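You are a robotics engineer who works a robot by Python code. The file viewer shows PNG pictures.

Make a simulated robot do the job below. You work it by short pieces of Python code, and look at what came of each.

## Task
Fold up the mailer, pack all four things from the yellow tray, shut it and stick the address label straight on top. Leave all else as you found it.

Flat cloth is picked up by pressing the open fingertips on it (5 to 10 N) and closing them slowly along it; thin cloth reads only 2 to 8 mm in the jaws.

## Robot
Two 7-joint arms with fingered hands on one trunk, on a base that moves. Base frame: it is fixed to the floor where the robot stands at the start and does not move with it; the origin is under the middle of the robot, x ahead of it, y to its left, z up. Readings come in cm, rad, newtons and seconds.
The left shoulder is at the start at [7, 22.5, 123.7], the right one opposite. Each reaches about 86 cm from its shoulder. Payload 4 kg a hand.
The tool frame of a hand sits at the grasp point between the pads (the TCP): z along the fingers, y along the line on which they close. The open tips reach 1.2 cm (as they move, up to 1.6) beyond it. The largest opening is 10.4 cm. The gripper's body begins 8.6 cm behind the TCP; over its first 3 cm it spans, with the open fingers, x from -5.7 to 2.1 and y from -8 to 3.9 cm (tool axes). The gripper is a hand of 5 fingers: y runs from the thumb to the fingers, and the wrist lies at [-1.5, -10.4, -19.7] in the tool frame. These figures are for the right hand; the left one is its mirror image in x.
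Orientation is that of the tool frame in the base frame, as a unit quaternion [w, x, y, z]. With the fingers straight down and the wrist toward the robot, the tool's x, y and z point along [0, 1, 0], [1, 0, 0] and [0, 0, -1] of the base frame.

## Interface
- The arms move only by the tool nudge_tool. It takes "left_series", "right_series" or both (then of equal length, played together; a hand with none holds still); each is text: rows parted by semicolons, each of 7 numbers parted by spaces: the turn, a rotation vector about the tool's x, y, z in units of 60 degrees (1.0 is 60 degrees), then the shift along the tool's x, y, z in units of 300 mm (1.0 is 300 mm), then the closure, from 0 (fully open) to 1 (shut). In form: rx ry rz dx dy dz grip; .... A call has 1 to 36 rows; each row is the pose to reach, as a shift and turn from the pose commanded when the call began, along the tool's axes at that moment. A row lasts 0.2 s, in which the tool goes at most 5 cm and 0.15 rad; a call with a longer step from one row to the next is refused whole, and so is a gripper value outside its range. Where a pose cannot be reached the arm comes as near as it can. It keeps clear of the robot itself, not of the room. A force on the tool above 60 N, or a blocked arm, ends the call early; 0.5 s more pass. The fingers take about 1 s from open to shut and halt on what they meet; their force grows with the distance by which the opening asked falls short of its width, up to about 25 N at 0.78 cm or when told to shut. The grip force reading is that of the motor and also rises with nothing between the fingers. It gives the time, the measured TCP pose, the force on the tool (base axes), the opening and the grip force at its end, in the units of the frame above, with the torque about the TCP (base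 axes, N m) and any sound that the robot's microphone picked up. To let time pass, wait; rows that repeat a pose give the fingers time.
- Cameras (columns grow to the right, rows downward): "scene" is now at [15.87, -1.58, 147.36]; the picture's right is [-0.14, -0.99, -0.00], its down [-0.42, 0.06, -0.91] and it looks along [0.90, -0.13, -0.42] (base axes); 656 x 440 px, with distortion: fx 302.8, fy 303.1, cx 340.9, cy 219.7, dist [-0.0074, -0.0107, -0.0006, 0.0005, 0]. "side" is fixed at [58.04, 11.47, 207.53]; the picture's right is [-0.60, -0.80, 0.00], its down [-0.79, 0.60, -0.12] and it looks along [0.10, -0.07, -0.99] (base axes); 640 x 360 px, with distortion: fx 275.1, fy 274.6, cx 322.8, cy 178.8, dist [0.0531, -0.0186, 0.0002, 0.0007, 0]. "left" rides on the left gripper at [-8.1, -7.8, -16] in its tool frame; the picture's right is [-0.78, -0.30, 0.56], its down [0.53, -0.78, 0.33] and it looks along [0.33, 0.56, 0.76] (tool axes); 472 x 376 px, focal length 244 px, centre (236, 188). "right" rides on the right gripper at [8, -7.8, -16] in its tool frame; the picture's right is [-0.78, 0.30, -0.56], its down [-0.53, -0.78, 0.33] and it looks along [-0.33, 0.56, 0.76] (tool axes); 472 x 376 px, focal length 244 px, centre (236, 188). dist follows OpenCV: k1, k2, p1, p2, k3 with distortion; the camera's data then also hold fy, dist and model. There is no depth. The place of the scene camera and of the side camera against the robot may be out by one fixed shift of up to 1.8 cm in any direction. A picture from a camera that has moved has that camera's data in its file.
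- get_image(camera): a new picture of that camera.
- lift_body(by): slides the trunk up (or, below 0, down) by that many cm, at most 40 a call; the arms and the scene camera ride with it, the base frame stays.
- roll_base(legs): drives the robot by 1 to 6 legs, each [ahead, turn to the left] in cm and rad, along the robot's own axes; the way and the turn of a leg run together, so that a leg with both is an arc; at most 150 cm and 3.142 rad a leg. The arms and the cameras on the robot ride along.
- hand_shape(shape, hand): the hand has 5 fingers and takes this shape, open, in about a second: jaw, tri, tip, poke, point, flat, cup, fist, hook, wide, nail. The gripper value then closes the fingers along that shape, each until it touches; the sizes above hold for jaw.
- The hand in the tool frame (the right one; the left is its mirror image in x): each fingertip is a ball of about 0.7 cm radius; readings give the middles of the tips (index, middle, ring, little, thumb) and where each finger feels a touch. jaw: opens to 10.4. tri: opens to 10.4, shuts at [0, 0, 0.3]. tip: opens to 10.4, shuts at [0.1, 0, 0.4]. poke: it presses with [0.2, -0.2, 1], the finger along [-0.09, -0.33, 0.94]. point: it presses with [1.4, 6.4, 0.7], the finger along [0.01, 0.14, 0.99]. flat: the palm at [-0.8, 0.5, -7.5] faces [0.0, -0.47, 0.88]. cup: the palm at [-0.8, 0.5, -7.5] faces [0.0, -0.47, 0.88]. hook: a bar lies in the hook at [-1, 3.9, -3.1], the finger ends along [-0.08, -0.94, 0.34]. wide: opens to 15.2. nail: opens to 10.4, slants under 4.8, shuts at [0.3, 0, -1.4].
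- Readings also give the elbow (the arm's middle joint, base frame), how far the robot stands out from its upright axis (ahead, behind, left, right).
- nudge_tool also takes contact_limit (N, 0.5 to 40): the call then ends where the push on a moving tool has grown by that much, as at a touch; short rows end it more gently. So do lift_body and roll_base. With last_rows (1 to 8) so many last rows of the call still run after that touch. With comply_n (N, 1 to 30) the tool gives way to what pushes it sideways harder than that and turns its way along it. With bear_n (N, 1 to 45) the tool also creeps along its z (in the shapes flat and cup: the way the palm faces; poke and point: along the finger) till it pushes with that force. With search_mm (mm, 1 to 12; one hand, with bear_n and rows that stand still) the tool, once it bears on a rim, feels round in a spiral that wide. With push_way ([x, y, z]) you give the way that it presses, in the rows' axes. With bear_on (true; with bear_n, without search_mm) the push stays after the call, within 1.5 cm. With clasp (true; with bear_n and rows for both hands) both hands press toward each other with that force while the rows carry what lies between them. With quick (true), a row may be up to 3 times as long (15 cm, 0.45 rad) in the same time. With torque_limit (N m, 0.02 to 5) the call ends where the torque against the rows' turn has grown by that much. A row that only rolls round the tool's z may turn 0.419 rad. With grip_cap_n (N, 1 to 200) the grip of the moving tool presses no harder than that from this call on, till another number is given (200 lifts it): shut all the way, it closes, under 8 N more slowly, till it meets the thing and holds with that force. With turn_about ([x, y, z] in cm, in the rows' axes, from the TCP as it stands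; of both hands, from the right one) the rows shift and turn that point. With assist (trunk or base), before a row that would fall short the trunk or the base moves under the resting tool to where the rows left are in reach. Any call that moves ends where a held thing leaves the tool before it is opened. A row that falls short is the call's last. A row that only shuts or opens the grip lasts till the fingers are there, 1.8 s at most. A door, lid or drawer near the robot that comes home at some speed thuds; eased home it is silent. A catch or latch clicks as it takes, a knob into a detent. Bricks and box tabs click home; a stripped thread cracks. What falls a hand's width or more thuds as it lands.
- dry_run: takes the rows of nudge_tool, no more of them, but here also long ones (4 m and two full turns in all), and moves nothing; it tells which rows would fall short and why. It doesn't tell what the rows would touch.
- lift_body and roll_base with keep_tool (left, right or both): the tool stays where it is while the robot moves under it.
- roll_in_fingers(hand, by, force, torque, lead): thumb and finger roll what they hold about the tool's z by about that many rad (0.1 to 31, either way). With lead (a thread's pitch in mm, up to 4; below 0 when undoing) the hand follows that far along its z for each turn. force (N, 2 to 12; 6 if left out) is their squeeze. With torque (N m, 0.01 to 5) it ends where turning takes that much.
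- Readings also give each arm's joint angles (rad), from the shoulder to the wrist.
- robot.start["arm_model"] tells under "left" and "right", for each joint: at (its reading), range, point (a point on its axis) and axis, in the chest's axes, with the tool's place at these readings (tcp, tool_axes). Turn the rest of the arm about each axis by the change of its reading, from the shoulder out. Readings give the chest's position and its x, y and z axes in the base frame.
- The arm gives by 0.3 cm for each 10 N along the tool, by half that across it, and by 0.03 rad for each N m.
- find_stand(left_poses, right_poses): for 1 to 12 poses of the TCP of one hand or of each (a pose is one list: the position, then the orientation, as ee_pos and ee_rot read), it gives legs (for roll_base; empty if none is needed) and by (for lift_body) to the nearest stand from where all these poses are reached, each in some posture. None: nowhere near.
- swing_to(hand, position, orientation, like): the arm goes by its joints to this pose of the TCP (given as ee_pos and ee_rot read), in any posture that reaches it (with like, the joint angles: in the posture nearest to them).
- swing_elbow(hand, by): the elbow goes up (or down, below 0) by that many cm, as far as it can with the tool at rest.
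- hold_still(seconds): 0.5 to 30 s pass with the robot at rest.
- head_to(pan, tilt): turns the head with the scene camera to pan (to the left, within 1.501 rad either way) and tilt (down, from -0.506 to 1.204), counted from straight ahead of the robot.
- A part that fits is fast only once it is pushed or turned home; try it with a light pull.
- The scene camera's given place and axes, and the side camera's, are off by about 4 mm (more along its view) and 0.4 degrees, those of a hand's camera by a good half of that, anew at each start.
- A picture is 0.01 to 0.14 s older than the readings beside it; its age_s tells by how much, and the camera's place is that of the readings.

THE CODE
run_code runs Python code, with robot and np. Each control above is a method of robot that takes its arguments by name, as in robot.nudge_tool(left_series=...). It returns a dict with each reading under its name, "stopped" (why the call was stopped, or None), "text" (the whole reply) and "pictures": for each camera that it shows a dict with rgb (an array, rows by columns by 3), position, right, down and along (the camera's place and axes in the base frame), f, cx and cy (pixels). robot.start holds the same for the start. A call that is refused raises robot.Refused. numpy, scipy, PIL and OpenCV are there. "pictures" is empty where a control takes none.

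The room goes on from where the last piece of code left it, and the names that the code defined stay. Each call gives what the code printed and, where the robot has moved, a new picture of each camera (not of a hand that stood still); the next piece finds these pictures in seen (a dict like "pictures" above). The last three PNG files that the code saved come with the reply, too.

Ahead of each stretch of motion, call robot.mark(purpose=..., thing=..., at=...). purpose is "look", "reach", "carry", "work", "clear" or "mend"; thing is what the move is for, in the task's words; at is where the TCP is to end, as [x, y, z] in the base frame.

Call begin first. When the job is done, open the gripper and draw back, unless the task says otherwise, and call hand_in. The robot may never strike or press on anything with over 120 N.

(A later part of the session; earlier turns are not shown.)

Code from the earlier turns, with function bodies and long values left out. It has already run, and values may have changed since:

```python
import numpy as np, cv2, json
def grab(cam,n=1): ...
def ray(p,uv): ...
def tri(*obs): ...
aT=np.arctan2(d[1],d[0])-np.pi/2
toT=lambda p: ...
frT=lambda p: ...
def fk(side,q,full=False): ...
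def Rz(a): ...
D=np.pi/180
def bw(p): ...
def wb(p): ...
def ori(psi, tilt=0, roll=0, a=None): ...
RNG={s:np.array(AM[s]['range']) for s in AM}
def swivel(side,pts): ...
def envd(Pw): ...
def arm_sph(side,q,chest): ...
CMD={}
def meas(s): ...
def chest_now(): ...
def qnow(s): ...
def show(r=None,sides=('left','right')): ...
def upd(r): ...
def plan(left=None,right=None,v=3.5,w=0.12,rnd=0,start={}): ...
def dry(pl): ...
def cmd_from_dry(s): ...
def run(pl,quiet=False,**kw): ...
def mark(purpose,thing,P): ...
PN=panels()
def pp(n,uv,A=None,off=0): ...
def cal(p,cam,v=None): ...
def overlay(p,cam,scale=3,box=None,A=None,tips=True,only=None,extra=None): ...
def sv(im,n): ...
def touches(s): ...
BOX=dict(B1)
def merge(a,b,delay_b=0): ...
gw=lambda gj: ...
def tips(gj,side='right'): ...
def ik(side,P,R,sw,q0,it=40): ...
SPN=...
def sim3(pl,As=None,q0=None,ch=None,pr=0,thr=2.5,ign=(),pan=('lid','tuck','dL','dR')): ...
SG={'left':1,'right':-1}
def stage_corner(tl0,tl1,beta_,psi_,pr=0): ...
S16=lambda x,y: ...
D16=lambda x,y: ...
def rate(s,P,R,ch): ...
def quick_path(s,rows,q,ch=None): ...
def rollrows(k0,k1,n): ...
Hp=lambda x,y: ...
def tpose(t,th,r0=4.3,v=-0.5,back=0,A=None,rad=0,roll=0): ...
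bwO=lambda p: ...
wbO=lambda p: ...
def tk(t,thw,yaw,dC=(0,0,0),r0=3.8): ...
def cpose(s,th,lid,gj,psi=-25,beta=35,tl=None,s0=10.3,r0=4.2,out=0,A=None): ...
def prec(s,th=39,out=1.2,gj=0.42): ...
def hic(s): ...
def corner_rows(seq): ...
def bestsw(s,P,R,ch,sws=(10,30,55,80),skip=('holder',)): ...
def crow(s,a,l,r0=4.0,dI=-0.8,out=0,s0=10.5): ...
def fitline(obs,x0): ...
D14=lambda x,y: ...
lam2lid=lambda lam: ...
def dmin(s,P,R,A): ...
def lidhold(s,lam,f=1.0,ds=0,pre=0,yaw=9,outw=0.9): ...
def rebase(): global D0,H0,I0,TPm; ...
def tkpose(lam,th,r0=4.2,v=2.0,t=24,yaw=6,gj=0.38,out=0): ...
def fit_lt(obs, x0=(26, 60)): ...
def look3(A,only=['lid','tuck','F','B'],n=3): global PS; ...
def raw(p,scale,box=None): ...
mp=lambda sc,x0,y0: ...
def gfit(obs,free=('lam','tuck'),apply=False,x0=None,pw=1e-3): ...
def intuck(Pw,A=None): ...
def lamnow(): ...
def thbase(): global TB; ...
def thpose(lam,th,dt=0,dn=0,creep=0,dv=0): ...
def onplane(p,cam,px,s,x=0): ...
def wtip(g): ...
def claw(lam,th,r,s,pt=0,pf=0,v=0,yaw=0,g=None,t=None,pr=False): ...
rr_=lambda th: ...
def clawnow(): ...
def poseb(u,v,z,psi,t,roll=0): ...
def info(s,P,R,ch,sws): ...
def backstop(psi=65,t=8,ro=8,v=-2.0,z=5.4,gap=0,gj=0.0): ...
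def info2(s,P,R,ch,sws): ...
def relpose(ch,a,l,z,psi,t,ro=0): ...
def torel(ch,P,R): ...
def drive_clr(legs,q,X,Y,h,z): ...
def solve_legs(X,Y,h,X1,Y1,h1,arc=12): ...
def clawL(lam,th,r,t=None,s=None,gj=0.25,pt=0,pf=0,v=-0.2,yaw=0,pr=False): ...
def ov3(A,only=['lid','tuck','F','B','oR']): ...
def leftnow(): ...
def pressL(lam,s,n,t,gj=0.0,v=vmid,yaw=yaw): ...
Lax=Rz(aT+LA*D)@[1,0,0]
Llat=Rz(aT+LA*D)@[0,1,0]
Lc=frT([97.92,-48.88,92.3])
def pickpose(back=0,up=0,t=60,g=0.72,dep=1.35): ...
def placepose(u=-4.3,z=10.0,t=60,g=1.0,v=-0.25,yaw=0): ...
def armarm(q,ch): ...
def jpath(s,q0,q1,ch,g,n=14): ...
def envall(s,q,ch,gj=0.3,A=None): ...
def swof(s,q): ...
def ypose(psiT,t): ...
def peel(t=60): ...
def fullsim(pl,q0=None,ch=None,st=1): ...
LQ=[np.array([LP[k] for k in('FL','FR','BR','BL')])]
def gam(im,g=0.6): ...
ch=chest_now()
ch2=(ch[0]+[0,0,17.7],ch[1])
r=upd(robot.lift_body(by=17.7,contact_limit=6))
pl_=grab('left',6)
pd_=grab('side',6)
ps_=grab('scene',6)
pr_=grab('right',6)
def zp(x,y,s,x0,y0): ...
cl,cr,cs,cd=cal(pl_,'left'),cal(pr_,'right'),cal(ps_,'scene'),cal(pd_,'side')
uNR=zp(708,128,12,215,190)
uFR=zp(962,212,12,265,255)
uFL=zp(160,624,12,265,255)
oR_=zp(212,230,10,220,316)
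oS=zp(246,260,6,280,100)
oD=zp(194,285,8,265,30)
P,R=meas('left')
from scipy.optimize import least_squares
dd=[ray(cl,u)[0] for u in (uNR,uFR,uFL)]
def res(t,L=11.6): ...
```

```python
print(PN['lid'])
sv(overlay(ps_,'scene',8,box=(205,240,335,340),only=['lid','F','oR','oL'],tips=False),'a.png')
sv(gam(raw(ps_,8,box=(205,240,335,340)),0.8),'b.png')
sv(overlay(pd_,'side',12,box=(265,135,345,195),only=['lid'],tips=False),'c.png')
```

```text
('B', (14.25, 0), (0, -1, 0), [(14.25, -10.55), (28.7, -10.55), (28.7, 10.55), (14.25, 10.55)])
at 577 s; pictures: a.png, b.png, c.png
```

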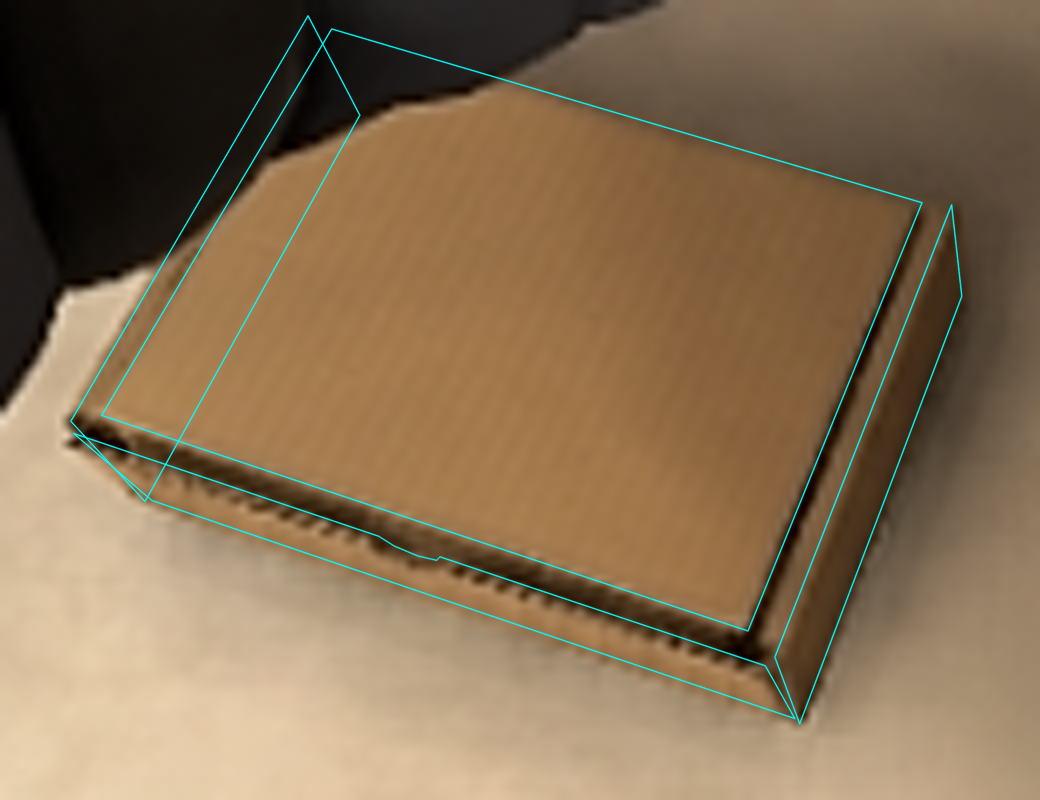

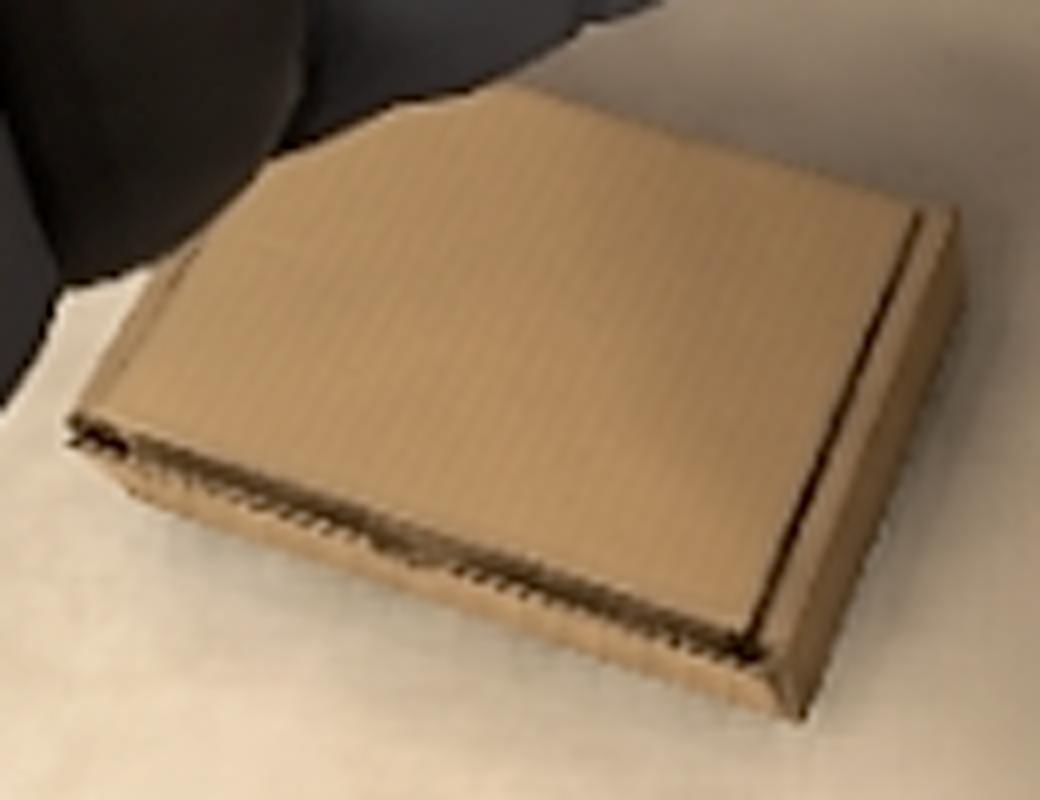

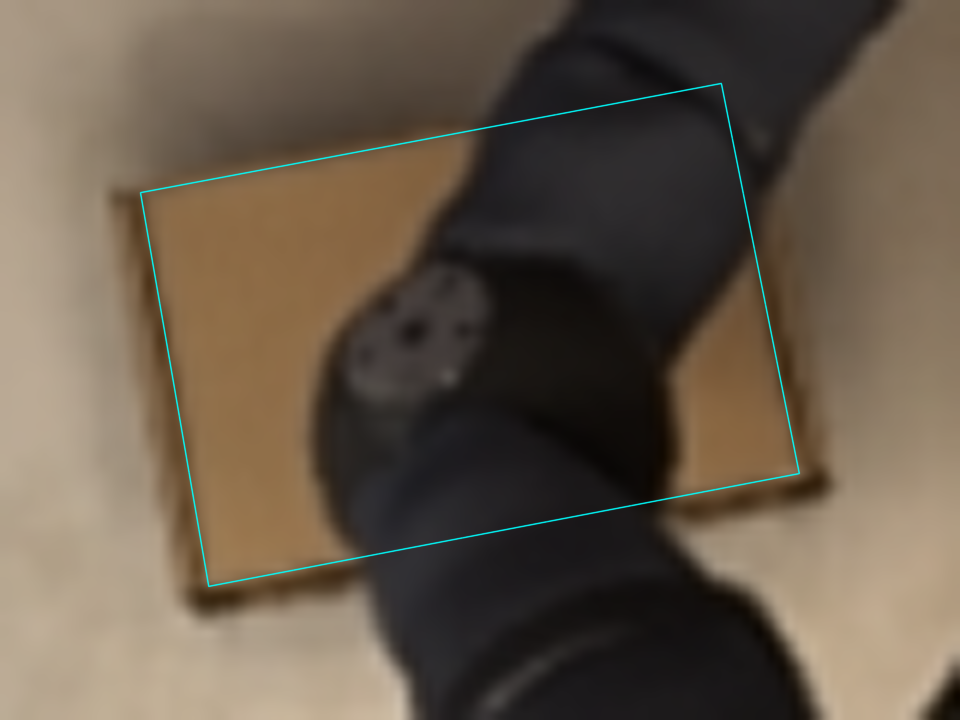

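```python
print(SPN)
ch=chest_now()
for t in (55,60,65,70):
    pl=plan(left=[placepose(-0.1,18.5,60,v=0),placepose(-0.1,16,60,v=0),placepose(-2.6,13.2,(60+t)/2,v=0),placepose(-4.1,9.7,t,v=0)])
    q,inf=quick_path('left',pl['left'],qnow('left'))
    print(t,inf,q.round(2),envall('left',q,ch,0.985))
```

```text
['ua0', 'ua1', 'ua2', 'ua3', 'ua4', 'ua5', 'fa0', 'fa1', 'fa2', 'fa3', 'fa4', 'fa5', 'fa6', 'cam', 'brk', 'wrist', 'body', 'kI', 'kL', 'thenar', 'tcp', 'I', 'M', 'R', 'L', 'T', 'Ip', 'Ik', 'Mp', 'Mk', 'Rp', 'Rk', 'Lp', 'Lk', 'Tip', 'Tmc']
55 (np.float64(4.1), np.float64(1.38), np.float64(0.49), np.float64(0.001), 64, 136) [ 0.4   0.9  -1.85  1.58 -1.5  -1.45  2.51] {'board': (4.1, 'fa1'), 'box': (0.8, 'T'), 'table': (7.5, 'fa6')}
60 (np.float64(4.1), np.float64(1.38), np.float64(0.45), np.float64(0.0), 64, 137) [ 0.38  0.85 -1.85  1.49 -1.56 -1.53  2.55] {'board': (4.1, 'fa1'), 'box': (0.6, 'Tip'), 'table': (5.5, 'fa6')}
65 (np.float64(4.0), np.float64(1.38), np.float64(0.4), np.float64(0.0), 64, 138) [ 0.35  0.8  -1.84  1.4  -1.6  -1.61  2.6 ] {'board': (4.2, 'fa1'), 'box': (0.3, 'Tip'), 'table': (3.6, 'fa6')}
70 (np.float64(4.0), np.float64(1.38), np.float64(0.31), np.float64(0.0), 64, 137) [ 0.33  0.75 -1.83  1.29 -1.64 -1.69  2.64] {'board': (4.4, 'fa1'), 'box': (0.1, 'Tip'), 'table': (1.6, 'fa6')}
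at 577 s; pictures: none, as the robot has not moved
```

```python
pl=plan(left=[placepose(-0.1,18.5,60,v=0),placepose(-0.1,16,60,v=0),placepose(-2.6,13.2,60,v=0),placepose(-4.1,9.7,60,v=0)])
q=qnow('left')
for i,(P,R,g) in enumerate(pl['left']):
    q,e=ik('left',ch[1].T@(P-ch[0]),ch[1].T@R,None,q); C,rr=arm_sph('left',q,ch); sw=swivel('left',fk('left',q,True)[2])/D
    o=[]
    for d_ in(-40,-25,-12,0,12,25):
        q2,e2=ik('left',ch[1].T@(P-ch[0]),ch[1].T@R,(sw+d_)*D,q); C2,rr=arm_sph('left',q2,ch); o.append(round(float((envd(C2)['board']-rr).min()),1) if e2<0.01 else None)
    print(i,wb(P).round(1),'sw %.0f'%sw,q.round(2),'elbow T',toT(C[5]).round(1),'wrist',toT(C[12]).round(1),o)
```

```text
0 [31.3 -7.9 30. ] sw 65 [ 0.89  0.16 -1.38  1.15 -0.79 -1.47  1.8 ] elbow T [ 71.  -12.7 123.4] wrist [ 72.  -42.8 115.7] [24.0, 22.6, 22.5, 23.4, 25.2, 27.5]
1 [28.7 -7.3 29. ] sw 66 [ 0.85  0.26 -1.4   1.3  -0.82 -1.48  1.8 ] elbow T [ 71.8  -9.2 122.6] wrist [ 71.  -39.3 114.8] [20.4, 18.7, 18.7, 19.9, 22.1, 25.3]
2 [25.6 -6.5 27.9] sw 68 [ 0.8   0.37 -1.44  1.45 -0.85 -1.48  1.82] elbow T [ 72.3  -5.4 122.1] wrist [ 69.8 -35.2 113.6] [16.6, 14.7, 14.6, 16.2, 19.0, 22.8]
3 [22.5 -5.7 26.7] sw 71 [ 0.76  0.47 -1.47  1.57 -0.89 -1.47  1.85] elbow T [ 72.6  -1.8 121.9] wrist [ 68.6 -31.1 112.5] [13.3, 11.1, 11.1, 13.0, 16.3, 20.7]
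4 [19.4 -4.9 25.6] sw 74 [ 0.72  0.57 -1.51  1.66 -0.94 -1.45  1.9 ] elbow T [ 72.7   1.6 122.2] wrist [ 67.6 -27.1 111.4] [10.7, 8.2, 8.1, 10.4, 14.1, 18.9]
5 [16.3 -4.1 24.5] sw 77 [ 0.69  0.66 -1.56  1.74 -1.   -1.43  1.96] elbow T [ 72.6   4.7 122.6] wrist [ 66.6 -23.1 110.3] [9.1, 6.2, 5.9, 8.4, 12.5, 17.5]
6 [13.2 -3.4 23.4] sw 82 [ 0.65  0.74 -1.6   1.8  -1.08 -1.42  2.02] elbow T [ 72.3   7.6 123.3] wrist [ 65.7 -19.2 109.2] [8.8, 5.5, 4.9, 7.3, 11.3, 16.3]
7 [10.2 -2.6 22.2] sw 88 [ 0.62  0.82 -1.65  1.83 -1.16 -1.4   2.1 ] elbow T [ 72.   10.3 124.2] wrist [ 64.9 -15.3 108. ] [9.6, 6.2, 5.3, 7.1, 10.7, 14.8]
8 [ 7.1 -1.8 21.1] sw 96 [ 0.59  0.89 -1.7   1.85 -1.25 -1.39  2.19] elbow T [ 71.5  12.6 125.1] wrist [ 64.2 -11.5 106.9] [9.6, 7.1, 5.9, 6.9, 9.4, 12.7]
9 [ 4. -1. 20.] sw 105 [ 0.55  0.96 -1.75  1.85 -1.35 -1.38  2.27] elbow T [ 71.   14.6 126. ] wrist [ 63.5  -7.7 105.8] [9.3, 7.2, 5.8, 6.1, 7.9, 10.7]
10 [ 0.9 -0.2 18.9] sw 118 [ 0.52  1.01 -1.79  1.84 -1.46 -1.39  2.37] elbow T [ 70.5  16.3 126.9] wrist [ 62.9  -4.  104.7] [8.6, 7.0, 5.7, 5.5, 6.4, 8.5]
11 [-0.1  0.  16.2] sw 123 [ 0.49  0.98 -1.81  1.74 -1.5  -1.41  2.44] elbow T [ 70.   15.7 125.8] wrist [ 62.7  -2.8 102. ] [7.6, 6.3, 5.1, 4.6, 5.5, 7.4]
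12 [-2.2  0.  13.6] sw 130 [ 0.44  0.94 -1.83  1.65 -1.53 -1.47  2.48] elbow T [ 69.1  15.4 124.4] wrist [61.2 -1.3 99.5] [7.3, 6.1, 5.0, 4.1, 4.5, 6.4]
13 [-3.5 -0.  11.1] sw 135 [ 0.4   0.88 -1.84  1.55 -1.55 -1.51  2.53] elbow T [ 68.2  14.7 122.9] wrist [60.3 -0.4 96.9] [6.9, 5.8, 4.8, 4.1, 4.1, 5.8]
14 [-4.1 -0.   9.7] sw 138 [ 0.38  0.85 -1.85  1.49 -1.56 -1.53  2.55] elbow T [ 67.7  14.2 122.1] wrist [59.9  0.  95.5] [6.6, 5.6, 4.7, 4.1, 4.2, 5.7]
at 577 s; pictures: none, as the robot has not moved
```

```python
qL=q.copy()
def rub(u,v,h=0,psi=60,t=0,roll=0,gj=0.9):
    R=ori(psi,t,roll); T_=tips(gj,'right')@R.T; low=T_[:,2].min()
    return bw([u,v,7.25+0.7+h])-np.r_[T_[1,:2],low],R,gw(gj)
for psi in (30,45,60,75,90):
  for t,roll in ((0,0),(10,0),(20,0),(10,-10),(10,10)):
    p=plan(right=[rub(6,-3,14,psi,t,roll),rub(4.6,0,0,psi,t,roll)])
    qr,inf=quick_path('right',p['right'],qnow('right'))
    aa=armarm({'left':qL,'right':qr},ch)
    p2=plan(right=[rub(-5,0,0,psi,t,roll)],start={'right':p['right'][-1]})
    q2,inf2=quick_path('right',p2['right'],qr)
    print(psi,t,roll,[float(x) for x in inf],qr.round(2),aa,'| end',[float(x) for x in inf2])
```

```text
30 0 0 [5.2, 1.08, 0.07, 0.001, 31.0, 31.0] [ 0.57 -0.34 -1.28  0.95 -0.09 -1.08  1.05] (np.float64(-0.4), 'I', 'Tmc') | end [12.7, 1.14, 0.07, 0.0, 24.0, 24.0]
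30 10 0 [5.2, 1.02, 0.12, 0.001, 29.0, 29.0] [ 0.5  -0.28 -1.32  1.04 -0.34 -1.02  1.18] (np.float64(-0.4), 'I', 'thenar') | end [12.7, 1.08, 0.11, 0.0, 21.0, 21.0]
30 20 0 [5.2, 0.96, 0.15, 0.0, 25.0, 25.0] [ 0.42 -0.25 -1.34  1.06 -0.61 -0.96  1.34] (np.float64(-0.1), 'I', 'thenar') | end [12.7, 1.02, 0.14, 0.0, 17.0, 17.0]
30 10 -10 [5.2, 1.15, 0.01, 0.001, 34.0, 34.0] [ 0.56 -0.39 -1.43  0.89 -0.34 -1.15  1.21] (np.float64(-1.1), 'I', 'thenar') | end [12.7, 1.21, 0.01, 0.016, 30.0, 38.0]
30 10 10 [5.2, 0.86, 0.19, 0.0, 22.0, 22.0] [ 0.42 -0.21 -1.19  1.13 -0.3  -0.86  1.12] (np.float64(0.5), 'I', 'thenar') | end [12.7, 0.91, 0.19, 0.0, 13.0, 13.0]
45 0 0 [5.1, 0.96, 0.15, 0.001, 32.0, 32.0] [ 0.58 -0.26 -1.26  1.03  0.06 -0.96  0.74] (np.float64(0.9), 'I', 'thenar') | end [12.7, 1.02, 0.15, 0.0, 25.0, 25.0]
45 10 0 [5.1, 0.85, 0.21, 0.001, 29.0, 29.0] [ 0.49 -0.19 -1.26  1.14 -0.18 -0.85  0.86] (np.float64(1.0), 'I', 'thenar') | end [12.7, 0.9, 0.21, 0.0, 19.0, 19.0]
45 20 0 [5.1, 0.71, 0.25, 0.0, 22.0, 22.0] [ 0.38 -0.15 -1.22  1.18 -0.47 -0.71  0.98] (np.float64(1.5), 'I', 'thenar') | end [12.7, 0.76, 0.24, 0.0, 11.0, 11.0]
45 10 -10 [5.1, 0.99, 0.15, 0.001, 34.0, 34.0] [ 0.54 -0.25 -1.39  1.06 -0.28 -0.99  0.95] (np.float64(0.1), 'I', 'thenar') | end [12.7, 1.05, 0.14, 0.0, 27.0, 27.0]
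45 10 10 [5.1, 0.71, 0.25, 0.001, 24.0, 24.0] [ 0.44 -0.15 -1.13  1.16 -0.01 -0.71  0.71] (np.float64(2.1), 'I', 'thenar') | end [12.7, 0.75, 0.25, 0.0, 12.0, 12.0]
60 0 0 [5.0, 0.86, 0.2, 0.001, 34.0, 34.0] [ 0.6  -0.2  -1.24  1.06  0.28 -0.86  0.38] (np.float64(2.2), 'I', 'thenar') | end [12.7, 0.91, 0.21, 0.0, 27.0, 27.0]
60 10 0 [5.0, 0.7, 0.27, 0.001, 30.0, 30.0] [ 0.51 -0.13 -1.21  1.16  0.11 -0.7   0.44] (np.float64(2.6), 'I', 'thenar') | end [12.7, 0.75, 0.27, 0.0, 19.0, 19.0]
60 20 0 [5.0, 0.51, 0.32, 0.0, 24.0, 24.0] [ 0.39 -0.09 -1.14  1.21 -0.07 -0.51  0.48] (np.float64(2.6), 'I', 'kI') | end [12.7, 0.55, 0.3, 0.0, 8.0, 8.0]
60 10 -10 [5.0, 0.81, 0.24, 0.001, 34.0, 34.0] [ 0.53 -0.16 -1.32  1.15 -0.12 -0.81  0.61] (np.float64(1.6), 'I', 'thenar') | end [12.7, 0.86, 0.23, 0.0, 24.0, 24.0]
60 10 10 [5.0, 0.63, 0.29, 0.001, 29.0, 29.0] [ 0.5  -0.11 -1.12  1.13  0.42 -0.63  0.22] (np.float64(3.6), 'I', 'thenar') | end [12.7, 0.67, 0.3, 0.0, 16.0, 16.0]
75 0 0 [4.9, 0.8, 0.22, 0.001, 36.0, 37.0] [ 0.65 -0.18 -1.22  1.02  0.57 -0.8  -0.04] (np.float64(3.3), 'M', 'kI') | end [12.7, 0.84, 0.24, 0.0, 30.0, 30.0]
75 10 0 [4.8, 0.63, 0.31, 0.001, 35.0, 35.0] [ 0.57 -0.09 -1.2   1.12  0.54 -0.63 -0.06] (np.float64(3.1), 'I', 'kI') | end [12.7, 0.67, 0.32, 0.0, 23.0, 23.0]
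75 20 0 [4.7, 0.41, 0.35, 0.0, 35.0, 35.0] [ 0.52 -0.03 -1.2   1.16  0.57 -0.41 -0.11] (np.float64(3.1), 'I', 'kI') | end [12.5, 0.46, 0.36, 0.0, 15.0, 15.0]
75 10 -10 [4.8, 0.66, 0.3, 0.001, 36.0, 36.0] [ 0.55 -0.1  -1.28  1.17  0.2  -0.66  0.17] (np.float64(2.0), 'I', 'kI') | end [12.7, 0.71, 0.3, 0.0, 23.0, 23.0]
75 10 10 [4.8, 0.65, 0.29, 0.001, 32.0, 32.0] [ 0.58 -0.12 -1.1   1.02  0.88 -0.65 -0.34] (np.float64(4.1), 'I', 'tcp') | end [12.7, 0.67, 0.31, 0.0, 23.0, 23.0]
90 0 0 [4.4, 0.82, 0.2, 0.001, 36.0, 38.0] [ 0.69 -0.2  -1.19  0.92  0.87 -0.82 -0.49] (np.float64(2.7), 'R', 'Ik') | end [12.7, 0.84, 0.23, 0.0, 34.0, 34.0]
90 10 0 [4.1, 0.68, 0.29, 0.001, 36.0, 37.0] [ 0.63 -0.11 -1.16  1.    0.99 -0.68 -0.63] (np.float64(2.8), 'M', 'Ik') | end [11.7, 0.68, 0.31, 0.0, 30.0, 30.0]
90 20 0 [3.8, 0.54, 0.35, 0.001, 35.0, 36.0] [ 0.57 -0.05 -1.13  1.03  1.24 -0.54 -0.9 ] (np.float64(2.6), 'M', 'Ip') | end [10.7, 0.51, 0.38, 0.0, 28.0, 28.0]
90 10 -10 [3.9, 0.59, 0.33, 0.001, 36.0, 41.0] [ 0.62 -0.07 -1.27  1.12  0.67 -0.59 -0.37] (np.float64(1.8), 'M', 'Ik') | end [11.5, 0.63, 0.34, 0.0, 28.0, 28.0]
90 10 10 [4.3, 0.81, 0.22, 0.001, 31.0, 31.0] [ 0.65 -0.19 -1.02  0.82  1.2  -0.81 -0.85] (np.float64(3.5), 'R', 'Ip') | end [12.7, 0.78, 0.26, 0.0, 29.0, 29.0]
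at 577 s; pictures: none, as the robot has not moved
```

```python
psi,t,roll=65,10,5
p=plan(right=[rub(7,-4,12,psi,t,roll),rub(4.6,0,0,psi,t,roll),rub(-5,0,0,psi,t,roll)])
q=qnow('right')
for i,(P,R,g) in enumerate(p['right']):
    q,e=ik('right',ch[1].T@(P-ch[0]),ch[1].T@R,None,q); C,rr=arm_sph('right',q,ch); sw=swivel('right',fk('right',q,True)[2])/D
    o=[]
    for s_ in(20,30,40,50,60,75,90):
        q2,e2=ik('right',ch[1].T@(P-ch[0]),ch[1].T@R,s_*D,q); C2,rr=arm_sph('right',q2,ch); o.append((round(float((envd(C2)['wall']-rr).min()),1),round(float(q2[1]),2)) if e2<0.01 else None)
    if i%2==0: print(i,wb(P).round(1),'sw %.0f'%sw,q.round(2),o)
print(RNG['right'])
```

```text
0 [ 3.5 -5.3 53.1] sw 36 [ 1.   -0.06 -0.8   1.98  0.66 -1.43  0.36] [(11.4, -0.23), (7.3, -0.12), (3.6, -0.02), (0.4, 0.07), (-2.2, 0.15), (-4.8, 0.23), (-5.8, 0.28)]
2 [ 3.9 -5.2 46.8] sw 36 [ 0.9  -0.01 -0.87  1.96  0.61 -1.36  0.34] [(11.2, -0.17), (7.2, -0.07), (3.6, 0.02), (0.4, 0.1), (-2.1, 0.17), (-4.7, 0.24), (-5.6, 0.27)]
4 [ 4.3 -5.1 40. ] sw 36 [ 0.8   0.02 -0.93  1.91  0.56 -1.28  0.31] [(11.2, -0.12), (7.3, -0.03), (3.7, 0.06), (0.7, 0.13), (-1.8, 0.18), (-4.2, 0.23), (-5.0, 0.24)]
6 [ 4.7 -5.  33.1] sw 36 [ 0.71  0.05 -0.99  1.82  0.52 -1.18  0.28] [(11.3, -0.08), (7.6, 0.0), (4.2, 0.08), (1.3, 0.14), (-1.0, 0.18), (-3.3, 0.22), (-4.0, 0.21)]
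8 [ 5.1 -4.8 26.3] sw 35 [ 0.65  0.05 -1.03  1.69  0.5  -1.08  0.24] [(11.7, -0.06), (8.2, 0.02), (5.0, 0.08), (2.3, 0.13), (0.1, 0.17), (-2.0, 0.19), (-2.6, 0.17)]
10 [ 5.3 -4.4 19.6] sw 35 [ 0.6   0.03 -1.07  1.53  0.48 -0.96  0.21] [(12.4, -0.06), (9.2, 0.0), (6.3, 0.06), (3.9, 0.1), (2.0, 0.13), (0.1, 0.13), (-0.4, 0.1)]
12 [ 4.  -2.3 13.2] sw 32 [ 0.55 -0.04 -1.12  1.33  0.42 -0.79  0.18] [(12.7, -0.1), (11.3, -0.05), (8.9, -0.01), (6.8, 0.02), (5.2, 0.04), (3.7, 0.03), (3.5, -0.01)]
14 [ 1.4 -0.7  8.5] sw 29 [ 0.48 -0.11 -1.15  1.18  0.34 -0.67  0.19] [(12.7, -0.14), (12.7, -0.1), (11.3, -0.07), (9.6, -0.05), (8.3, -0.05), (7.2, -0.06), (7.2, -0.11)]
16 [-5.  -0.7  8.5] sw 20 [ 0.34 -0.1  -1.17  1.33  0.15 -0.74  0.29] [(12.7, -0.1), (12.7, -0.07), (11.5, -0.05), (9.9, -0.04), (8.7, -0.05), (7.9, -0.08), (8.3, -0.15)]
[[-1.15  2.97]
 [-0.4   2.57]
 [-2.57  2.57]
 [ 0.03  2.51]
 [-2.86  2.86]
 [-2.01  2.01]
 [-3.    3.  ]]
at 577 s; pictures: none, as the robot has not moved
```

```python
RPSI,RT,RROLL=65,4,5
def rub(u,v,h=0,psi=None,t=None,roll=None,gj=0.96):
    R=ori(RPSI if psi is None else psi,RT if t is None else t,RROLL if roll is None else roll); T_=tips(gj,'right')@R.T; low=T_[:,2].min()
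    return bw([u,v,7.25+0.7+h])-np.r_[T_[1,:2],low],R,gw(gj)
print((tips(0.96,'right')@rub(0,0)[1].T@Rz(BOX['a'])).round(2))
pL=plan(left=[placepose(-0.1,18.5,60,v=0)])
pR=plan(right=[rub(8.5,-7,19,t=15)])
for dl in (5,7,9):
    pl=merge(pL,pR,dl); print('delay',dl); sim3(pl,pan=('lid',)); fullsim(pl)
```

```text
[[-0.18  1.11 -0.28]
 [ 1.36  0.4  -0.43]
 [ 2.87 -0.21 -0.16]
 [ 4.37 -0.8   0.94]
 [-0.44 -0.88 -0.36]]
delay 5
Traceback (most recent call last):
  File "code311", line 9, in <module>
    pl=merge(pL,pR,dl); print('delay',dl); sim3(pl,pan=('lid',)); fullsim(pl)
                                           ~~~~^^^^^^^^^^^^^^^^^
  File "code197", line 30, in sim3
    d=envd(C); d['walls']=boxdist(C,None,A)['walls']; d['table']=boxd(toT(C),[56.5,-62,80],[116,79,85.0])
  File "code10", line 48, in envd
    P=toT(Pw); d={}
  File "code8", line 8, in <lambda>
    toT=lambda p: np.array(p)@RT
                  ~~~~~~~~~~~^~~
ValueError: matmul: Input operand 1 does not have enough dimensions (has 0, gufunc core with signature (n?,k),(k,m?)->(n?,m?) requires 1)
at 577 s; pictures: none, as the robot has not moved
```

```python
RT=Rz(aT); print(toT(Lc),toT(BOX['c']),frT(toT(Lc))-Lc)
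RUB=dict(psi=65,t=4,roll=5)
def rub(u,v,h=0,gj=0.96,**k):
    o={**RUB,**k}; R=ori(o['psi'],o['t'],o['roll']); T_=tips(gj,'right')@R.T; low=T_[:,2].min()
    return bw([u,v,7.25+0.7+h])-np.r_[T_[1,:2],low],R,gw(gj)
pL=plan(left=[placepose(-0.1,18.5,60,v=0)])
pR=plan(right=[rub(8.5,-7,19,t=15)])
for dl in (5,7,9):
    pl=merge(pL,pR,dl); print('delay',dl); sim3(pl,pan=('lid',)); fullsim(pl)
```

```text
[ 97.92 -48.88  92.3 ] [ 77.43 -19.78  85.  ] [ 0. -0.  0.]
delay 5
left 15 rows {'board': (5.1, 11, 'fa2')} jm (0.53, 6, 1) e 0.000 dq 0.15 sw 122 [ 0.51  1.03 -1.81  1.83 -1.49 -1.39  2.4 ]
right 15 rows {'wall': (4.2, 10, 'ua5')} jm (0.33, 2, 0) e 0.001 dq 0.06 sw 36 [ 0.64  0.13 -0.97  1.75  0.56 -1.07  0.2 ]
 hand-hand (9.3, 14, 'Ip', 'I')
 arm-arm (np.float64(7.6), 'I', 'I', 14)
delay 7
left 17 rows {'board': (5.1, 11, 'fa2')} jm (0.53, 6, 1) e 0.000 dq 0.15 sw 122 [ 0.51  1.03 -1.81  1.83 -1.49 -1.39  2.4 ]
right 17 rows {'wall': (4.2, 12, 'ua5')} jm (0.33, 2, 0) e 0.001 dq 0.06 sw 36 [ 0.64  0.13 -0.97  1.75  0.56 -1.07  0.2 ]
 hand-hand (9.3, 16, 'Ip', 'I')
 arm-arm (np.float64(7.6), 'I', 'I', 16)
delay 9
left 19 rows {'board': (5.1, 11, 'fa2')} jm (0.53, 6, 1) e 0.000 dq 0.15 sw 122 [ 0.51  1.03 -1.81  1.83 -1.49 -1.39  2.4 ]
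right 19 rows {'wall': (4.2, 14, 'ua5')} jm (0.33, 2, 0) e 0.001 dq 0.06 sw 36 [ 0.64  0.13 -0.97  1.75  0.56 -1.07  0.2 ]
 hand-hand (9.3, 18, 'Ip', 'I')
 arm-arm (np.float64(7.6), 'I', 'I', 18)
at 577 s; pictures: none, as the robot has not moved
```

```python
pR=plan(right=[rub(7,-6,19,t=15)])
pl=merge(pL,pR,5); sim3(pl,pan=('lid',)); fullsim(pl); print(dry(pl)[:60])
mark('carry','address label',pl['left'][-1][0])
r=run(pl)
print(r['left_fingertips'],touches('left'))
print({s:envall(s,qnow(s),chest_now(),0.96) for s in SG})
pl_=grab('left',5); pr_=grab('right',5); ps_=grab('scene',5); pd_=grab('side',5)
TG=bw(np.array([[6.05,3.9,7.2],[6.05,-3.9,7.2],[-5.65,-3.9,7.2],[-5.65,3.9,7.2]]))
sv(gam(overlay(pl_,'left',4,box=(170,150,430,376),only=['lid'],extra=[TG],tips=False),0.8),'a.png')
sv(overlay(ps_,'scene',8,box=(205,220,335,340),only=['lid'],extra=[TG],tips=False),'b.png')
sv(overlay(pr_,'right',2,only=['lid'],extra=[TG],tips=False),'c.png')
```

```text
left 15 rows {'board': (5.1, 11, 'fa2')} jm (0.53, 6, 1) e 0.000 dq 0.15 sw 122 [ 0.51  1.03 -1.81  1.83 -1.49 -1.39  2.4 ]
right 15 rows {'wall': (4.6, 8, 'ua5')} jm (0.33, 2, 0) e 0.001 dq 0.06 sw 35 [ 0.63  0.1  -1.    1.76  0.52 -1.08  0.24]
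 hand-hand (7.7, 14, 'Ip', 'I')
 arm-arm (np.float64(6.4), 'I', 'I', 14)
 dry: every row is in reach
every row is in reach
left fingertips at the last pose, as n
t 580.9 stopped: None chest z 143.86
   left_touch : [[-0.62, 0.18, 0.23], [1.03, 0.06, 0.32], None, None, [-0.01, 0.18, 0.24]]
   left joints allow a turn about the tool's z of : [4.363, -3.491]
   right joints allow a turn about the tool's z of : [0.873, -2.618]
  left box [-0.19 -0.09 18.66] err [-0.09 -0.09  0.16] rot 0.005 F [ 0.09  0.49 -0.3 ] w 0.0 gf 24.9 sw 122 clr 5.2 board q [ 0.5   1.03 -1.79  1.83 -1.49 -1.39  2.39]
  right box [ 5.73 -6.58 27.37] err [ 0.11 -0.12 -0.13] rot 0.011 F [ 0.67  0.44 -0.1 ] w 0.68 gf 0.1 sw 45 clr 2.2 wall q [ 0.74  0.17 -1.14  1.76  0.54 -0.99  0.39]
[[-0.59, 0.59, 0.31], [1.14, 0.34, 0.38], [2.62, -0.02, -0.24], [4.25, 0.36, -1.21], [-0.1, -0.3, 0.03]] [([-0.62, 0.18, 0.23], [0.1, -0.71, 18.7]), ([1.03, 0.06, 0.32], [0.12, 0.94, 18.55]), None, None, ([-0.01, 0.18, 0.24], [0.11, -0.1, 18.69])]
{'left': {'board': (5.2, 'fa2')}, 'right': {'wall': (2.2, 'ua5')}}
at 581 s; pictures: scene, right, left, side, a.png, b.png, c.png
```

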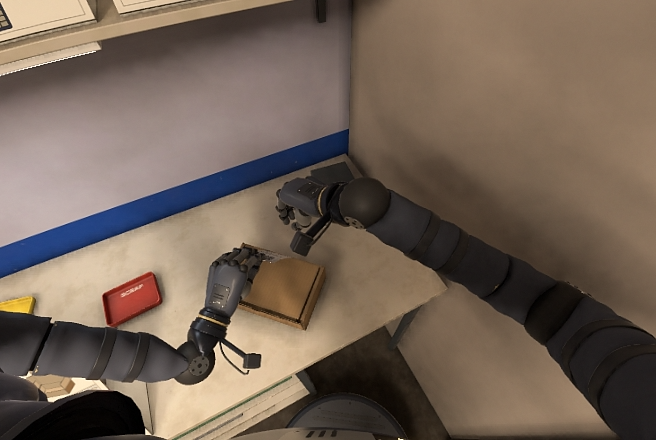

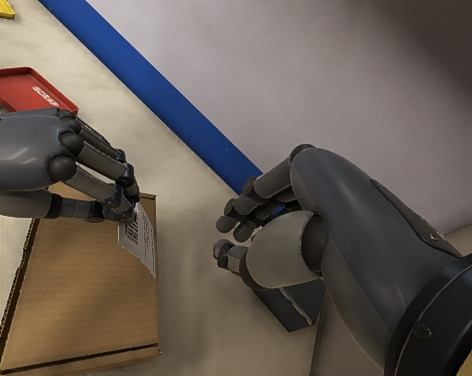

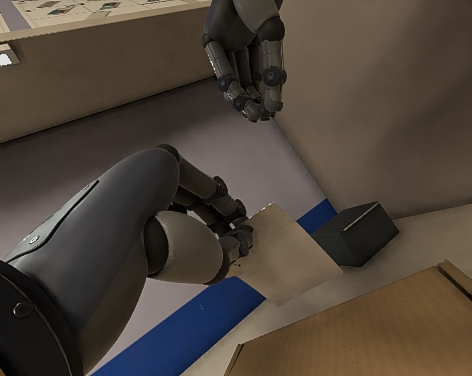

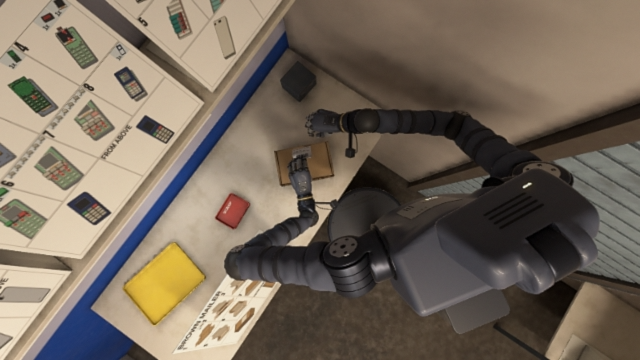

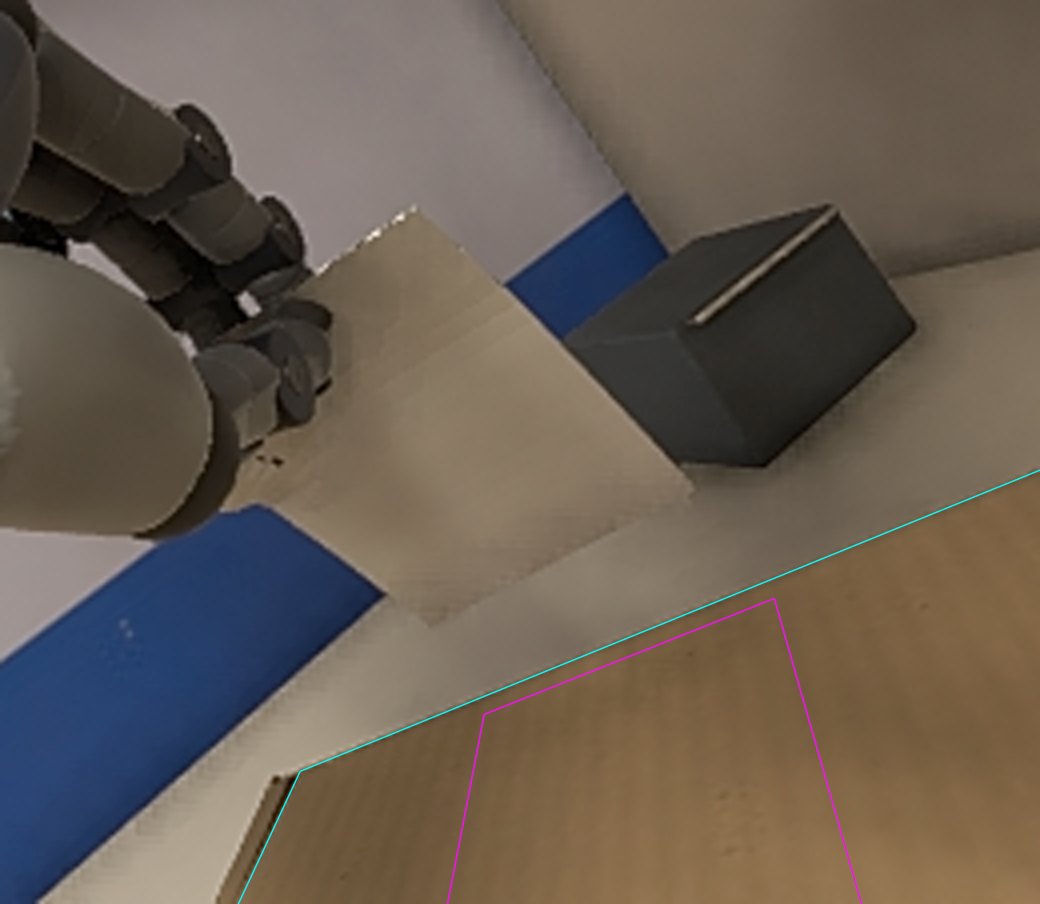

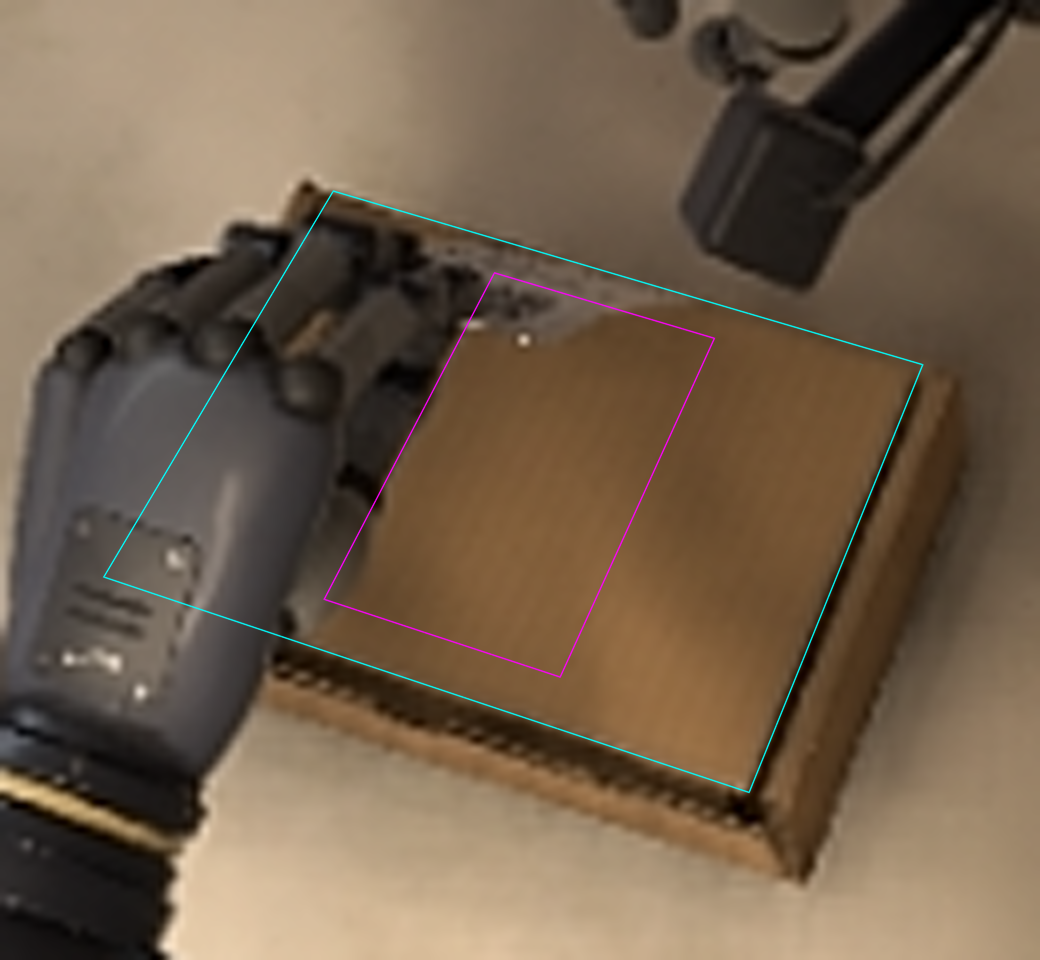

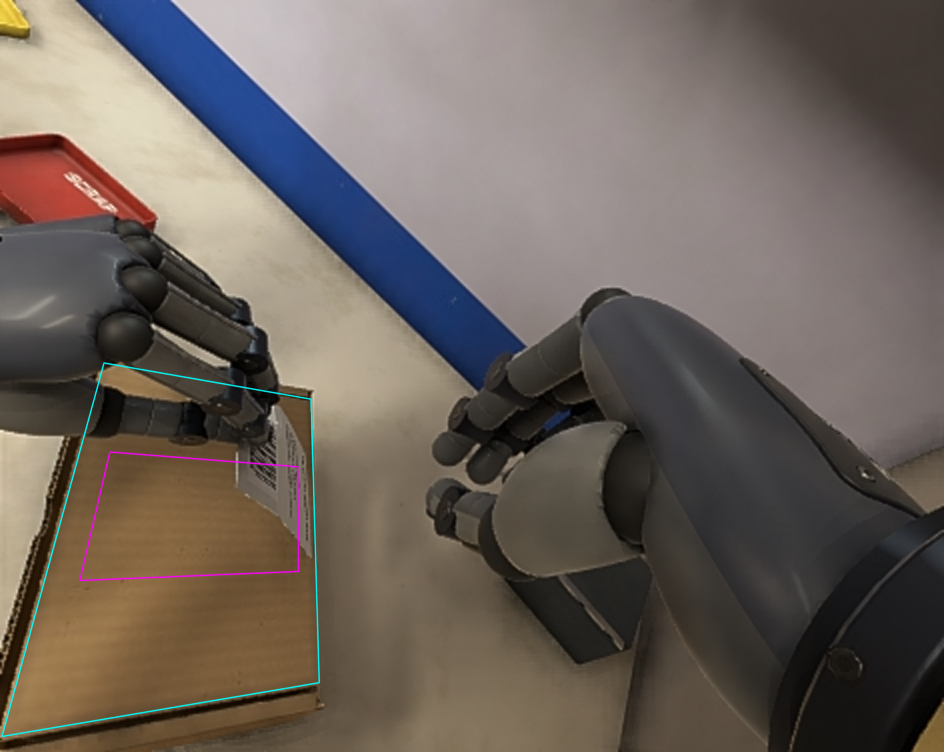

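```python
def stretch(im,lo=1,hi=99):
    a,b=np.percentile(im,[lo,hi]); return np.clip((im.astype(float)-a)/(b-a)*255,0,255).astype(np.uint8)
pl_=grab('left',8); pr_=grab('right',8)
sv(stretch(raw(pl_,10,box=(255,250,355,320)),15,99),'a.png')
sv(stretch(raw(pr_,10,box=(105,185,175,290))),'b.png')
sv(stretch(raw(ps_,16,box=(245,238,305,278))),'c.png')
```

```text
at 581 s; pictures: a.png, b.png, c.png
```

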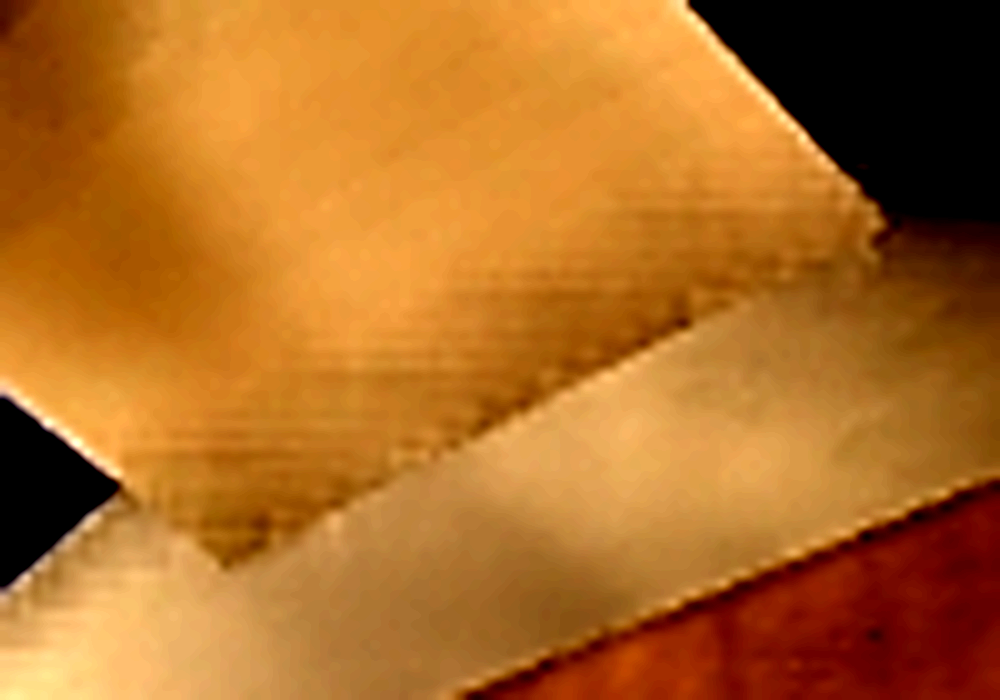

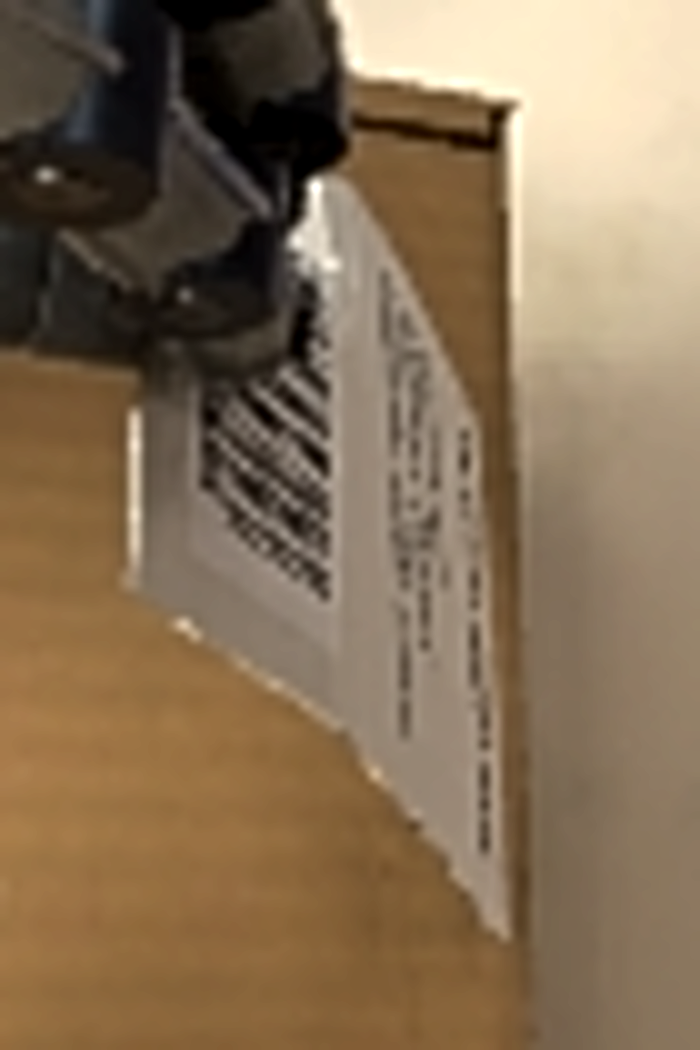

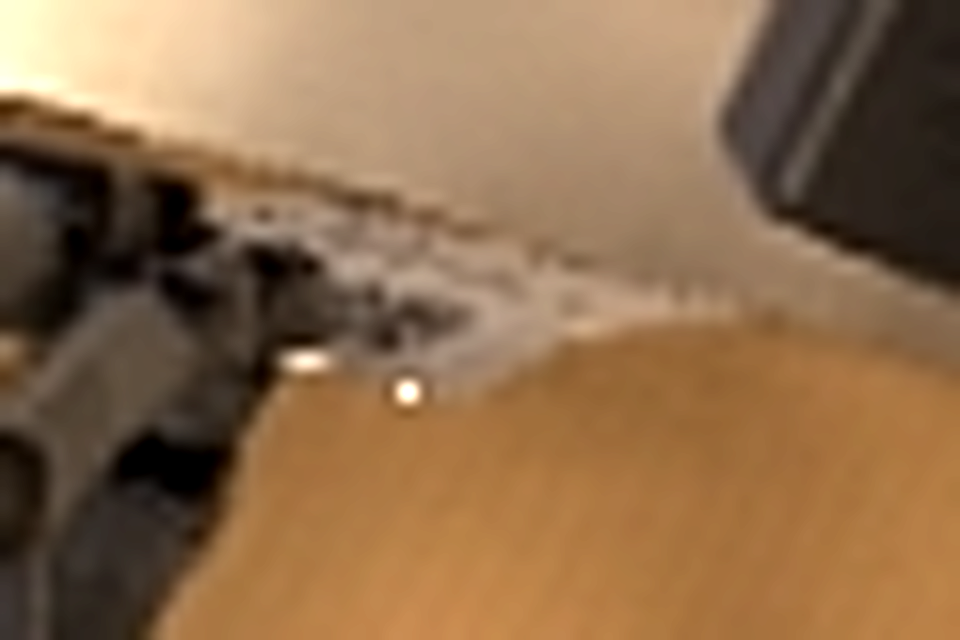

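```python
cl,cr,cs=cal(pl_,'left'),cal(pr_,'right'),cal(ps_,'scene')
O={'FR':[(cl,zp(895,228,10,255,250)),(cr,zp(511,948,10,105,185)),(cs,zp(750,308,16,245,238))],
   'FL':[(cl,zp(230,572,10,255,250)),(cr,zp(478,418,10,105,185))],
   'NR':[(cl,zp(415,203,4,170,150)),(cr,zp(128,588,10,105,185)),(cs,zp(450,410,16,245,238))]}
X={}
for k,o in O.items():
    X[k],e=tri(*o[:2]); print(k,wb(X[k]).round(2),e)
    if len(o)>2: x,e=tri(*o); print('   3cam',wb(x).round(2),e)
print('width',np.linalg.norm(X['FR']-X['FL']),'len',np.linalg.norm(X['FR']-X['NR']))
# lid corner seen by both
x,e=tri((cl,zp(300,772,4,170,150)),(cr,zp(505,148,10,105,185))); print('lid BL',wb(x).round(2),e, pp('lid',[14.25,10.55],None,-0.13))
a,b,c=[wb(X[k]) for k in('FR','FL','NR')]
print('far edge yaw',np.degrees(np.arctan2(-(b-a)[0],(b-a)[1])).round(1),'roll',np.degrees(np.arctan2((b-a)[2],(b-a)[1])).round(1),'side dir',(a-c).round(2))
print(wb(meas('left')[0]))
```

```text
FR [ 5.96 -3.95 10.05] [array([ 1.5, -0.2]), array([ 0. , -1.1])]
   3cam [ 5.92 -3.88 10.09] [array([ 0.6, -0.1]), array([-0.2, -1.7]), array([0.6, 0.1])]
FL [5.77 3.67 9.77] [array([ 0.4, -0. ]), array([-0. , -0.3])]
NR [-0.79 -3.76 19.29] [array([ 1.3, -0.2]), array([-0.1, -1.1])]
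   3cam [-0.82 -3.73 19.3 ] [array([0.9, 0. ]), array([-0.5, -1.4]), array([ 0.4, -0.1])]
width 7.628791120173129 len 11.442204574524192
lid BL [ 7.34 10.55  6.9 ] [array([ 0.2, -0. ]), array([-0. , -0.1])] [[ 7.33 10.55  7.08]]
far edge yaw 1.5 roll -2.2 side dir [ 6.75 -0.19 -9.24]
[-0.19 -0.09 18.66]
at 581 s; pictures: none, as the robot has not moved
```

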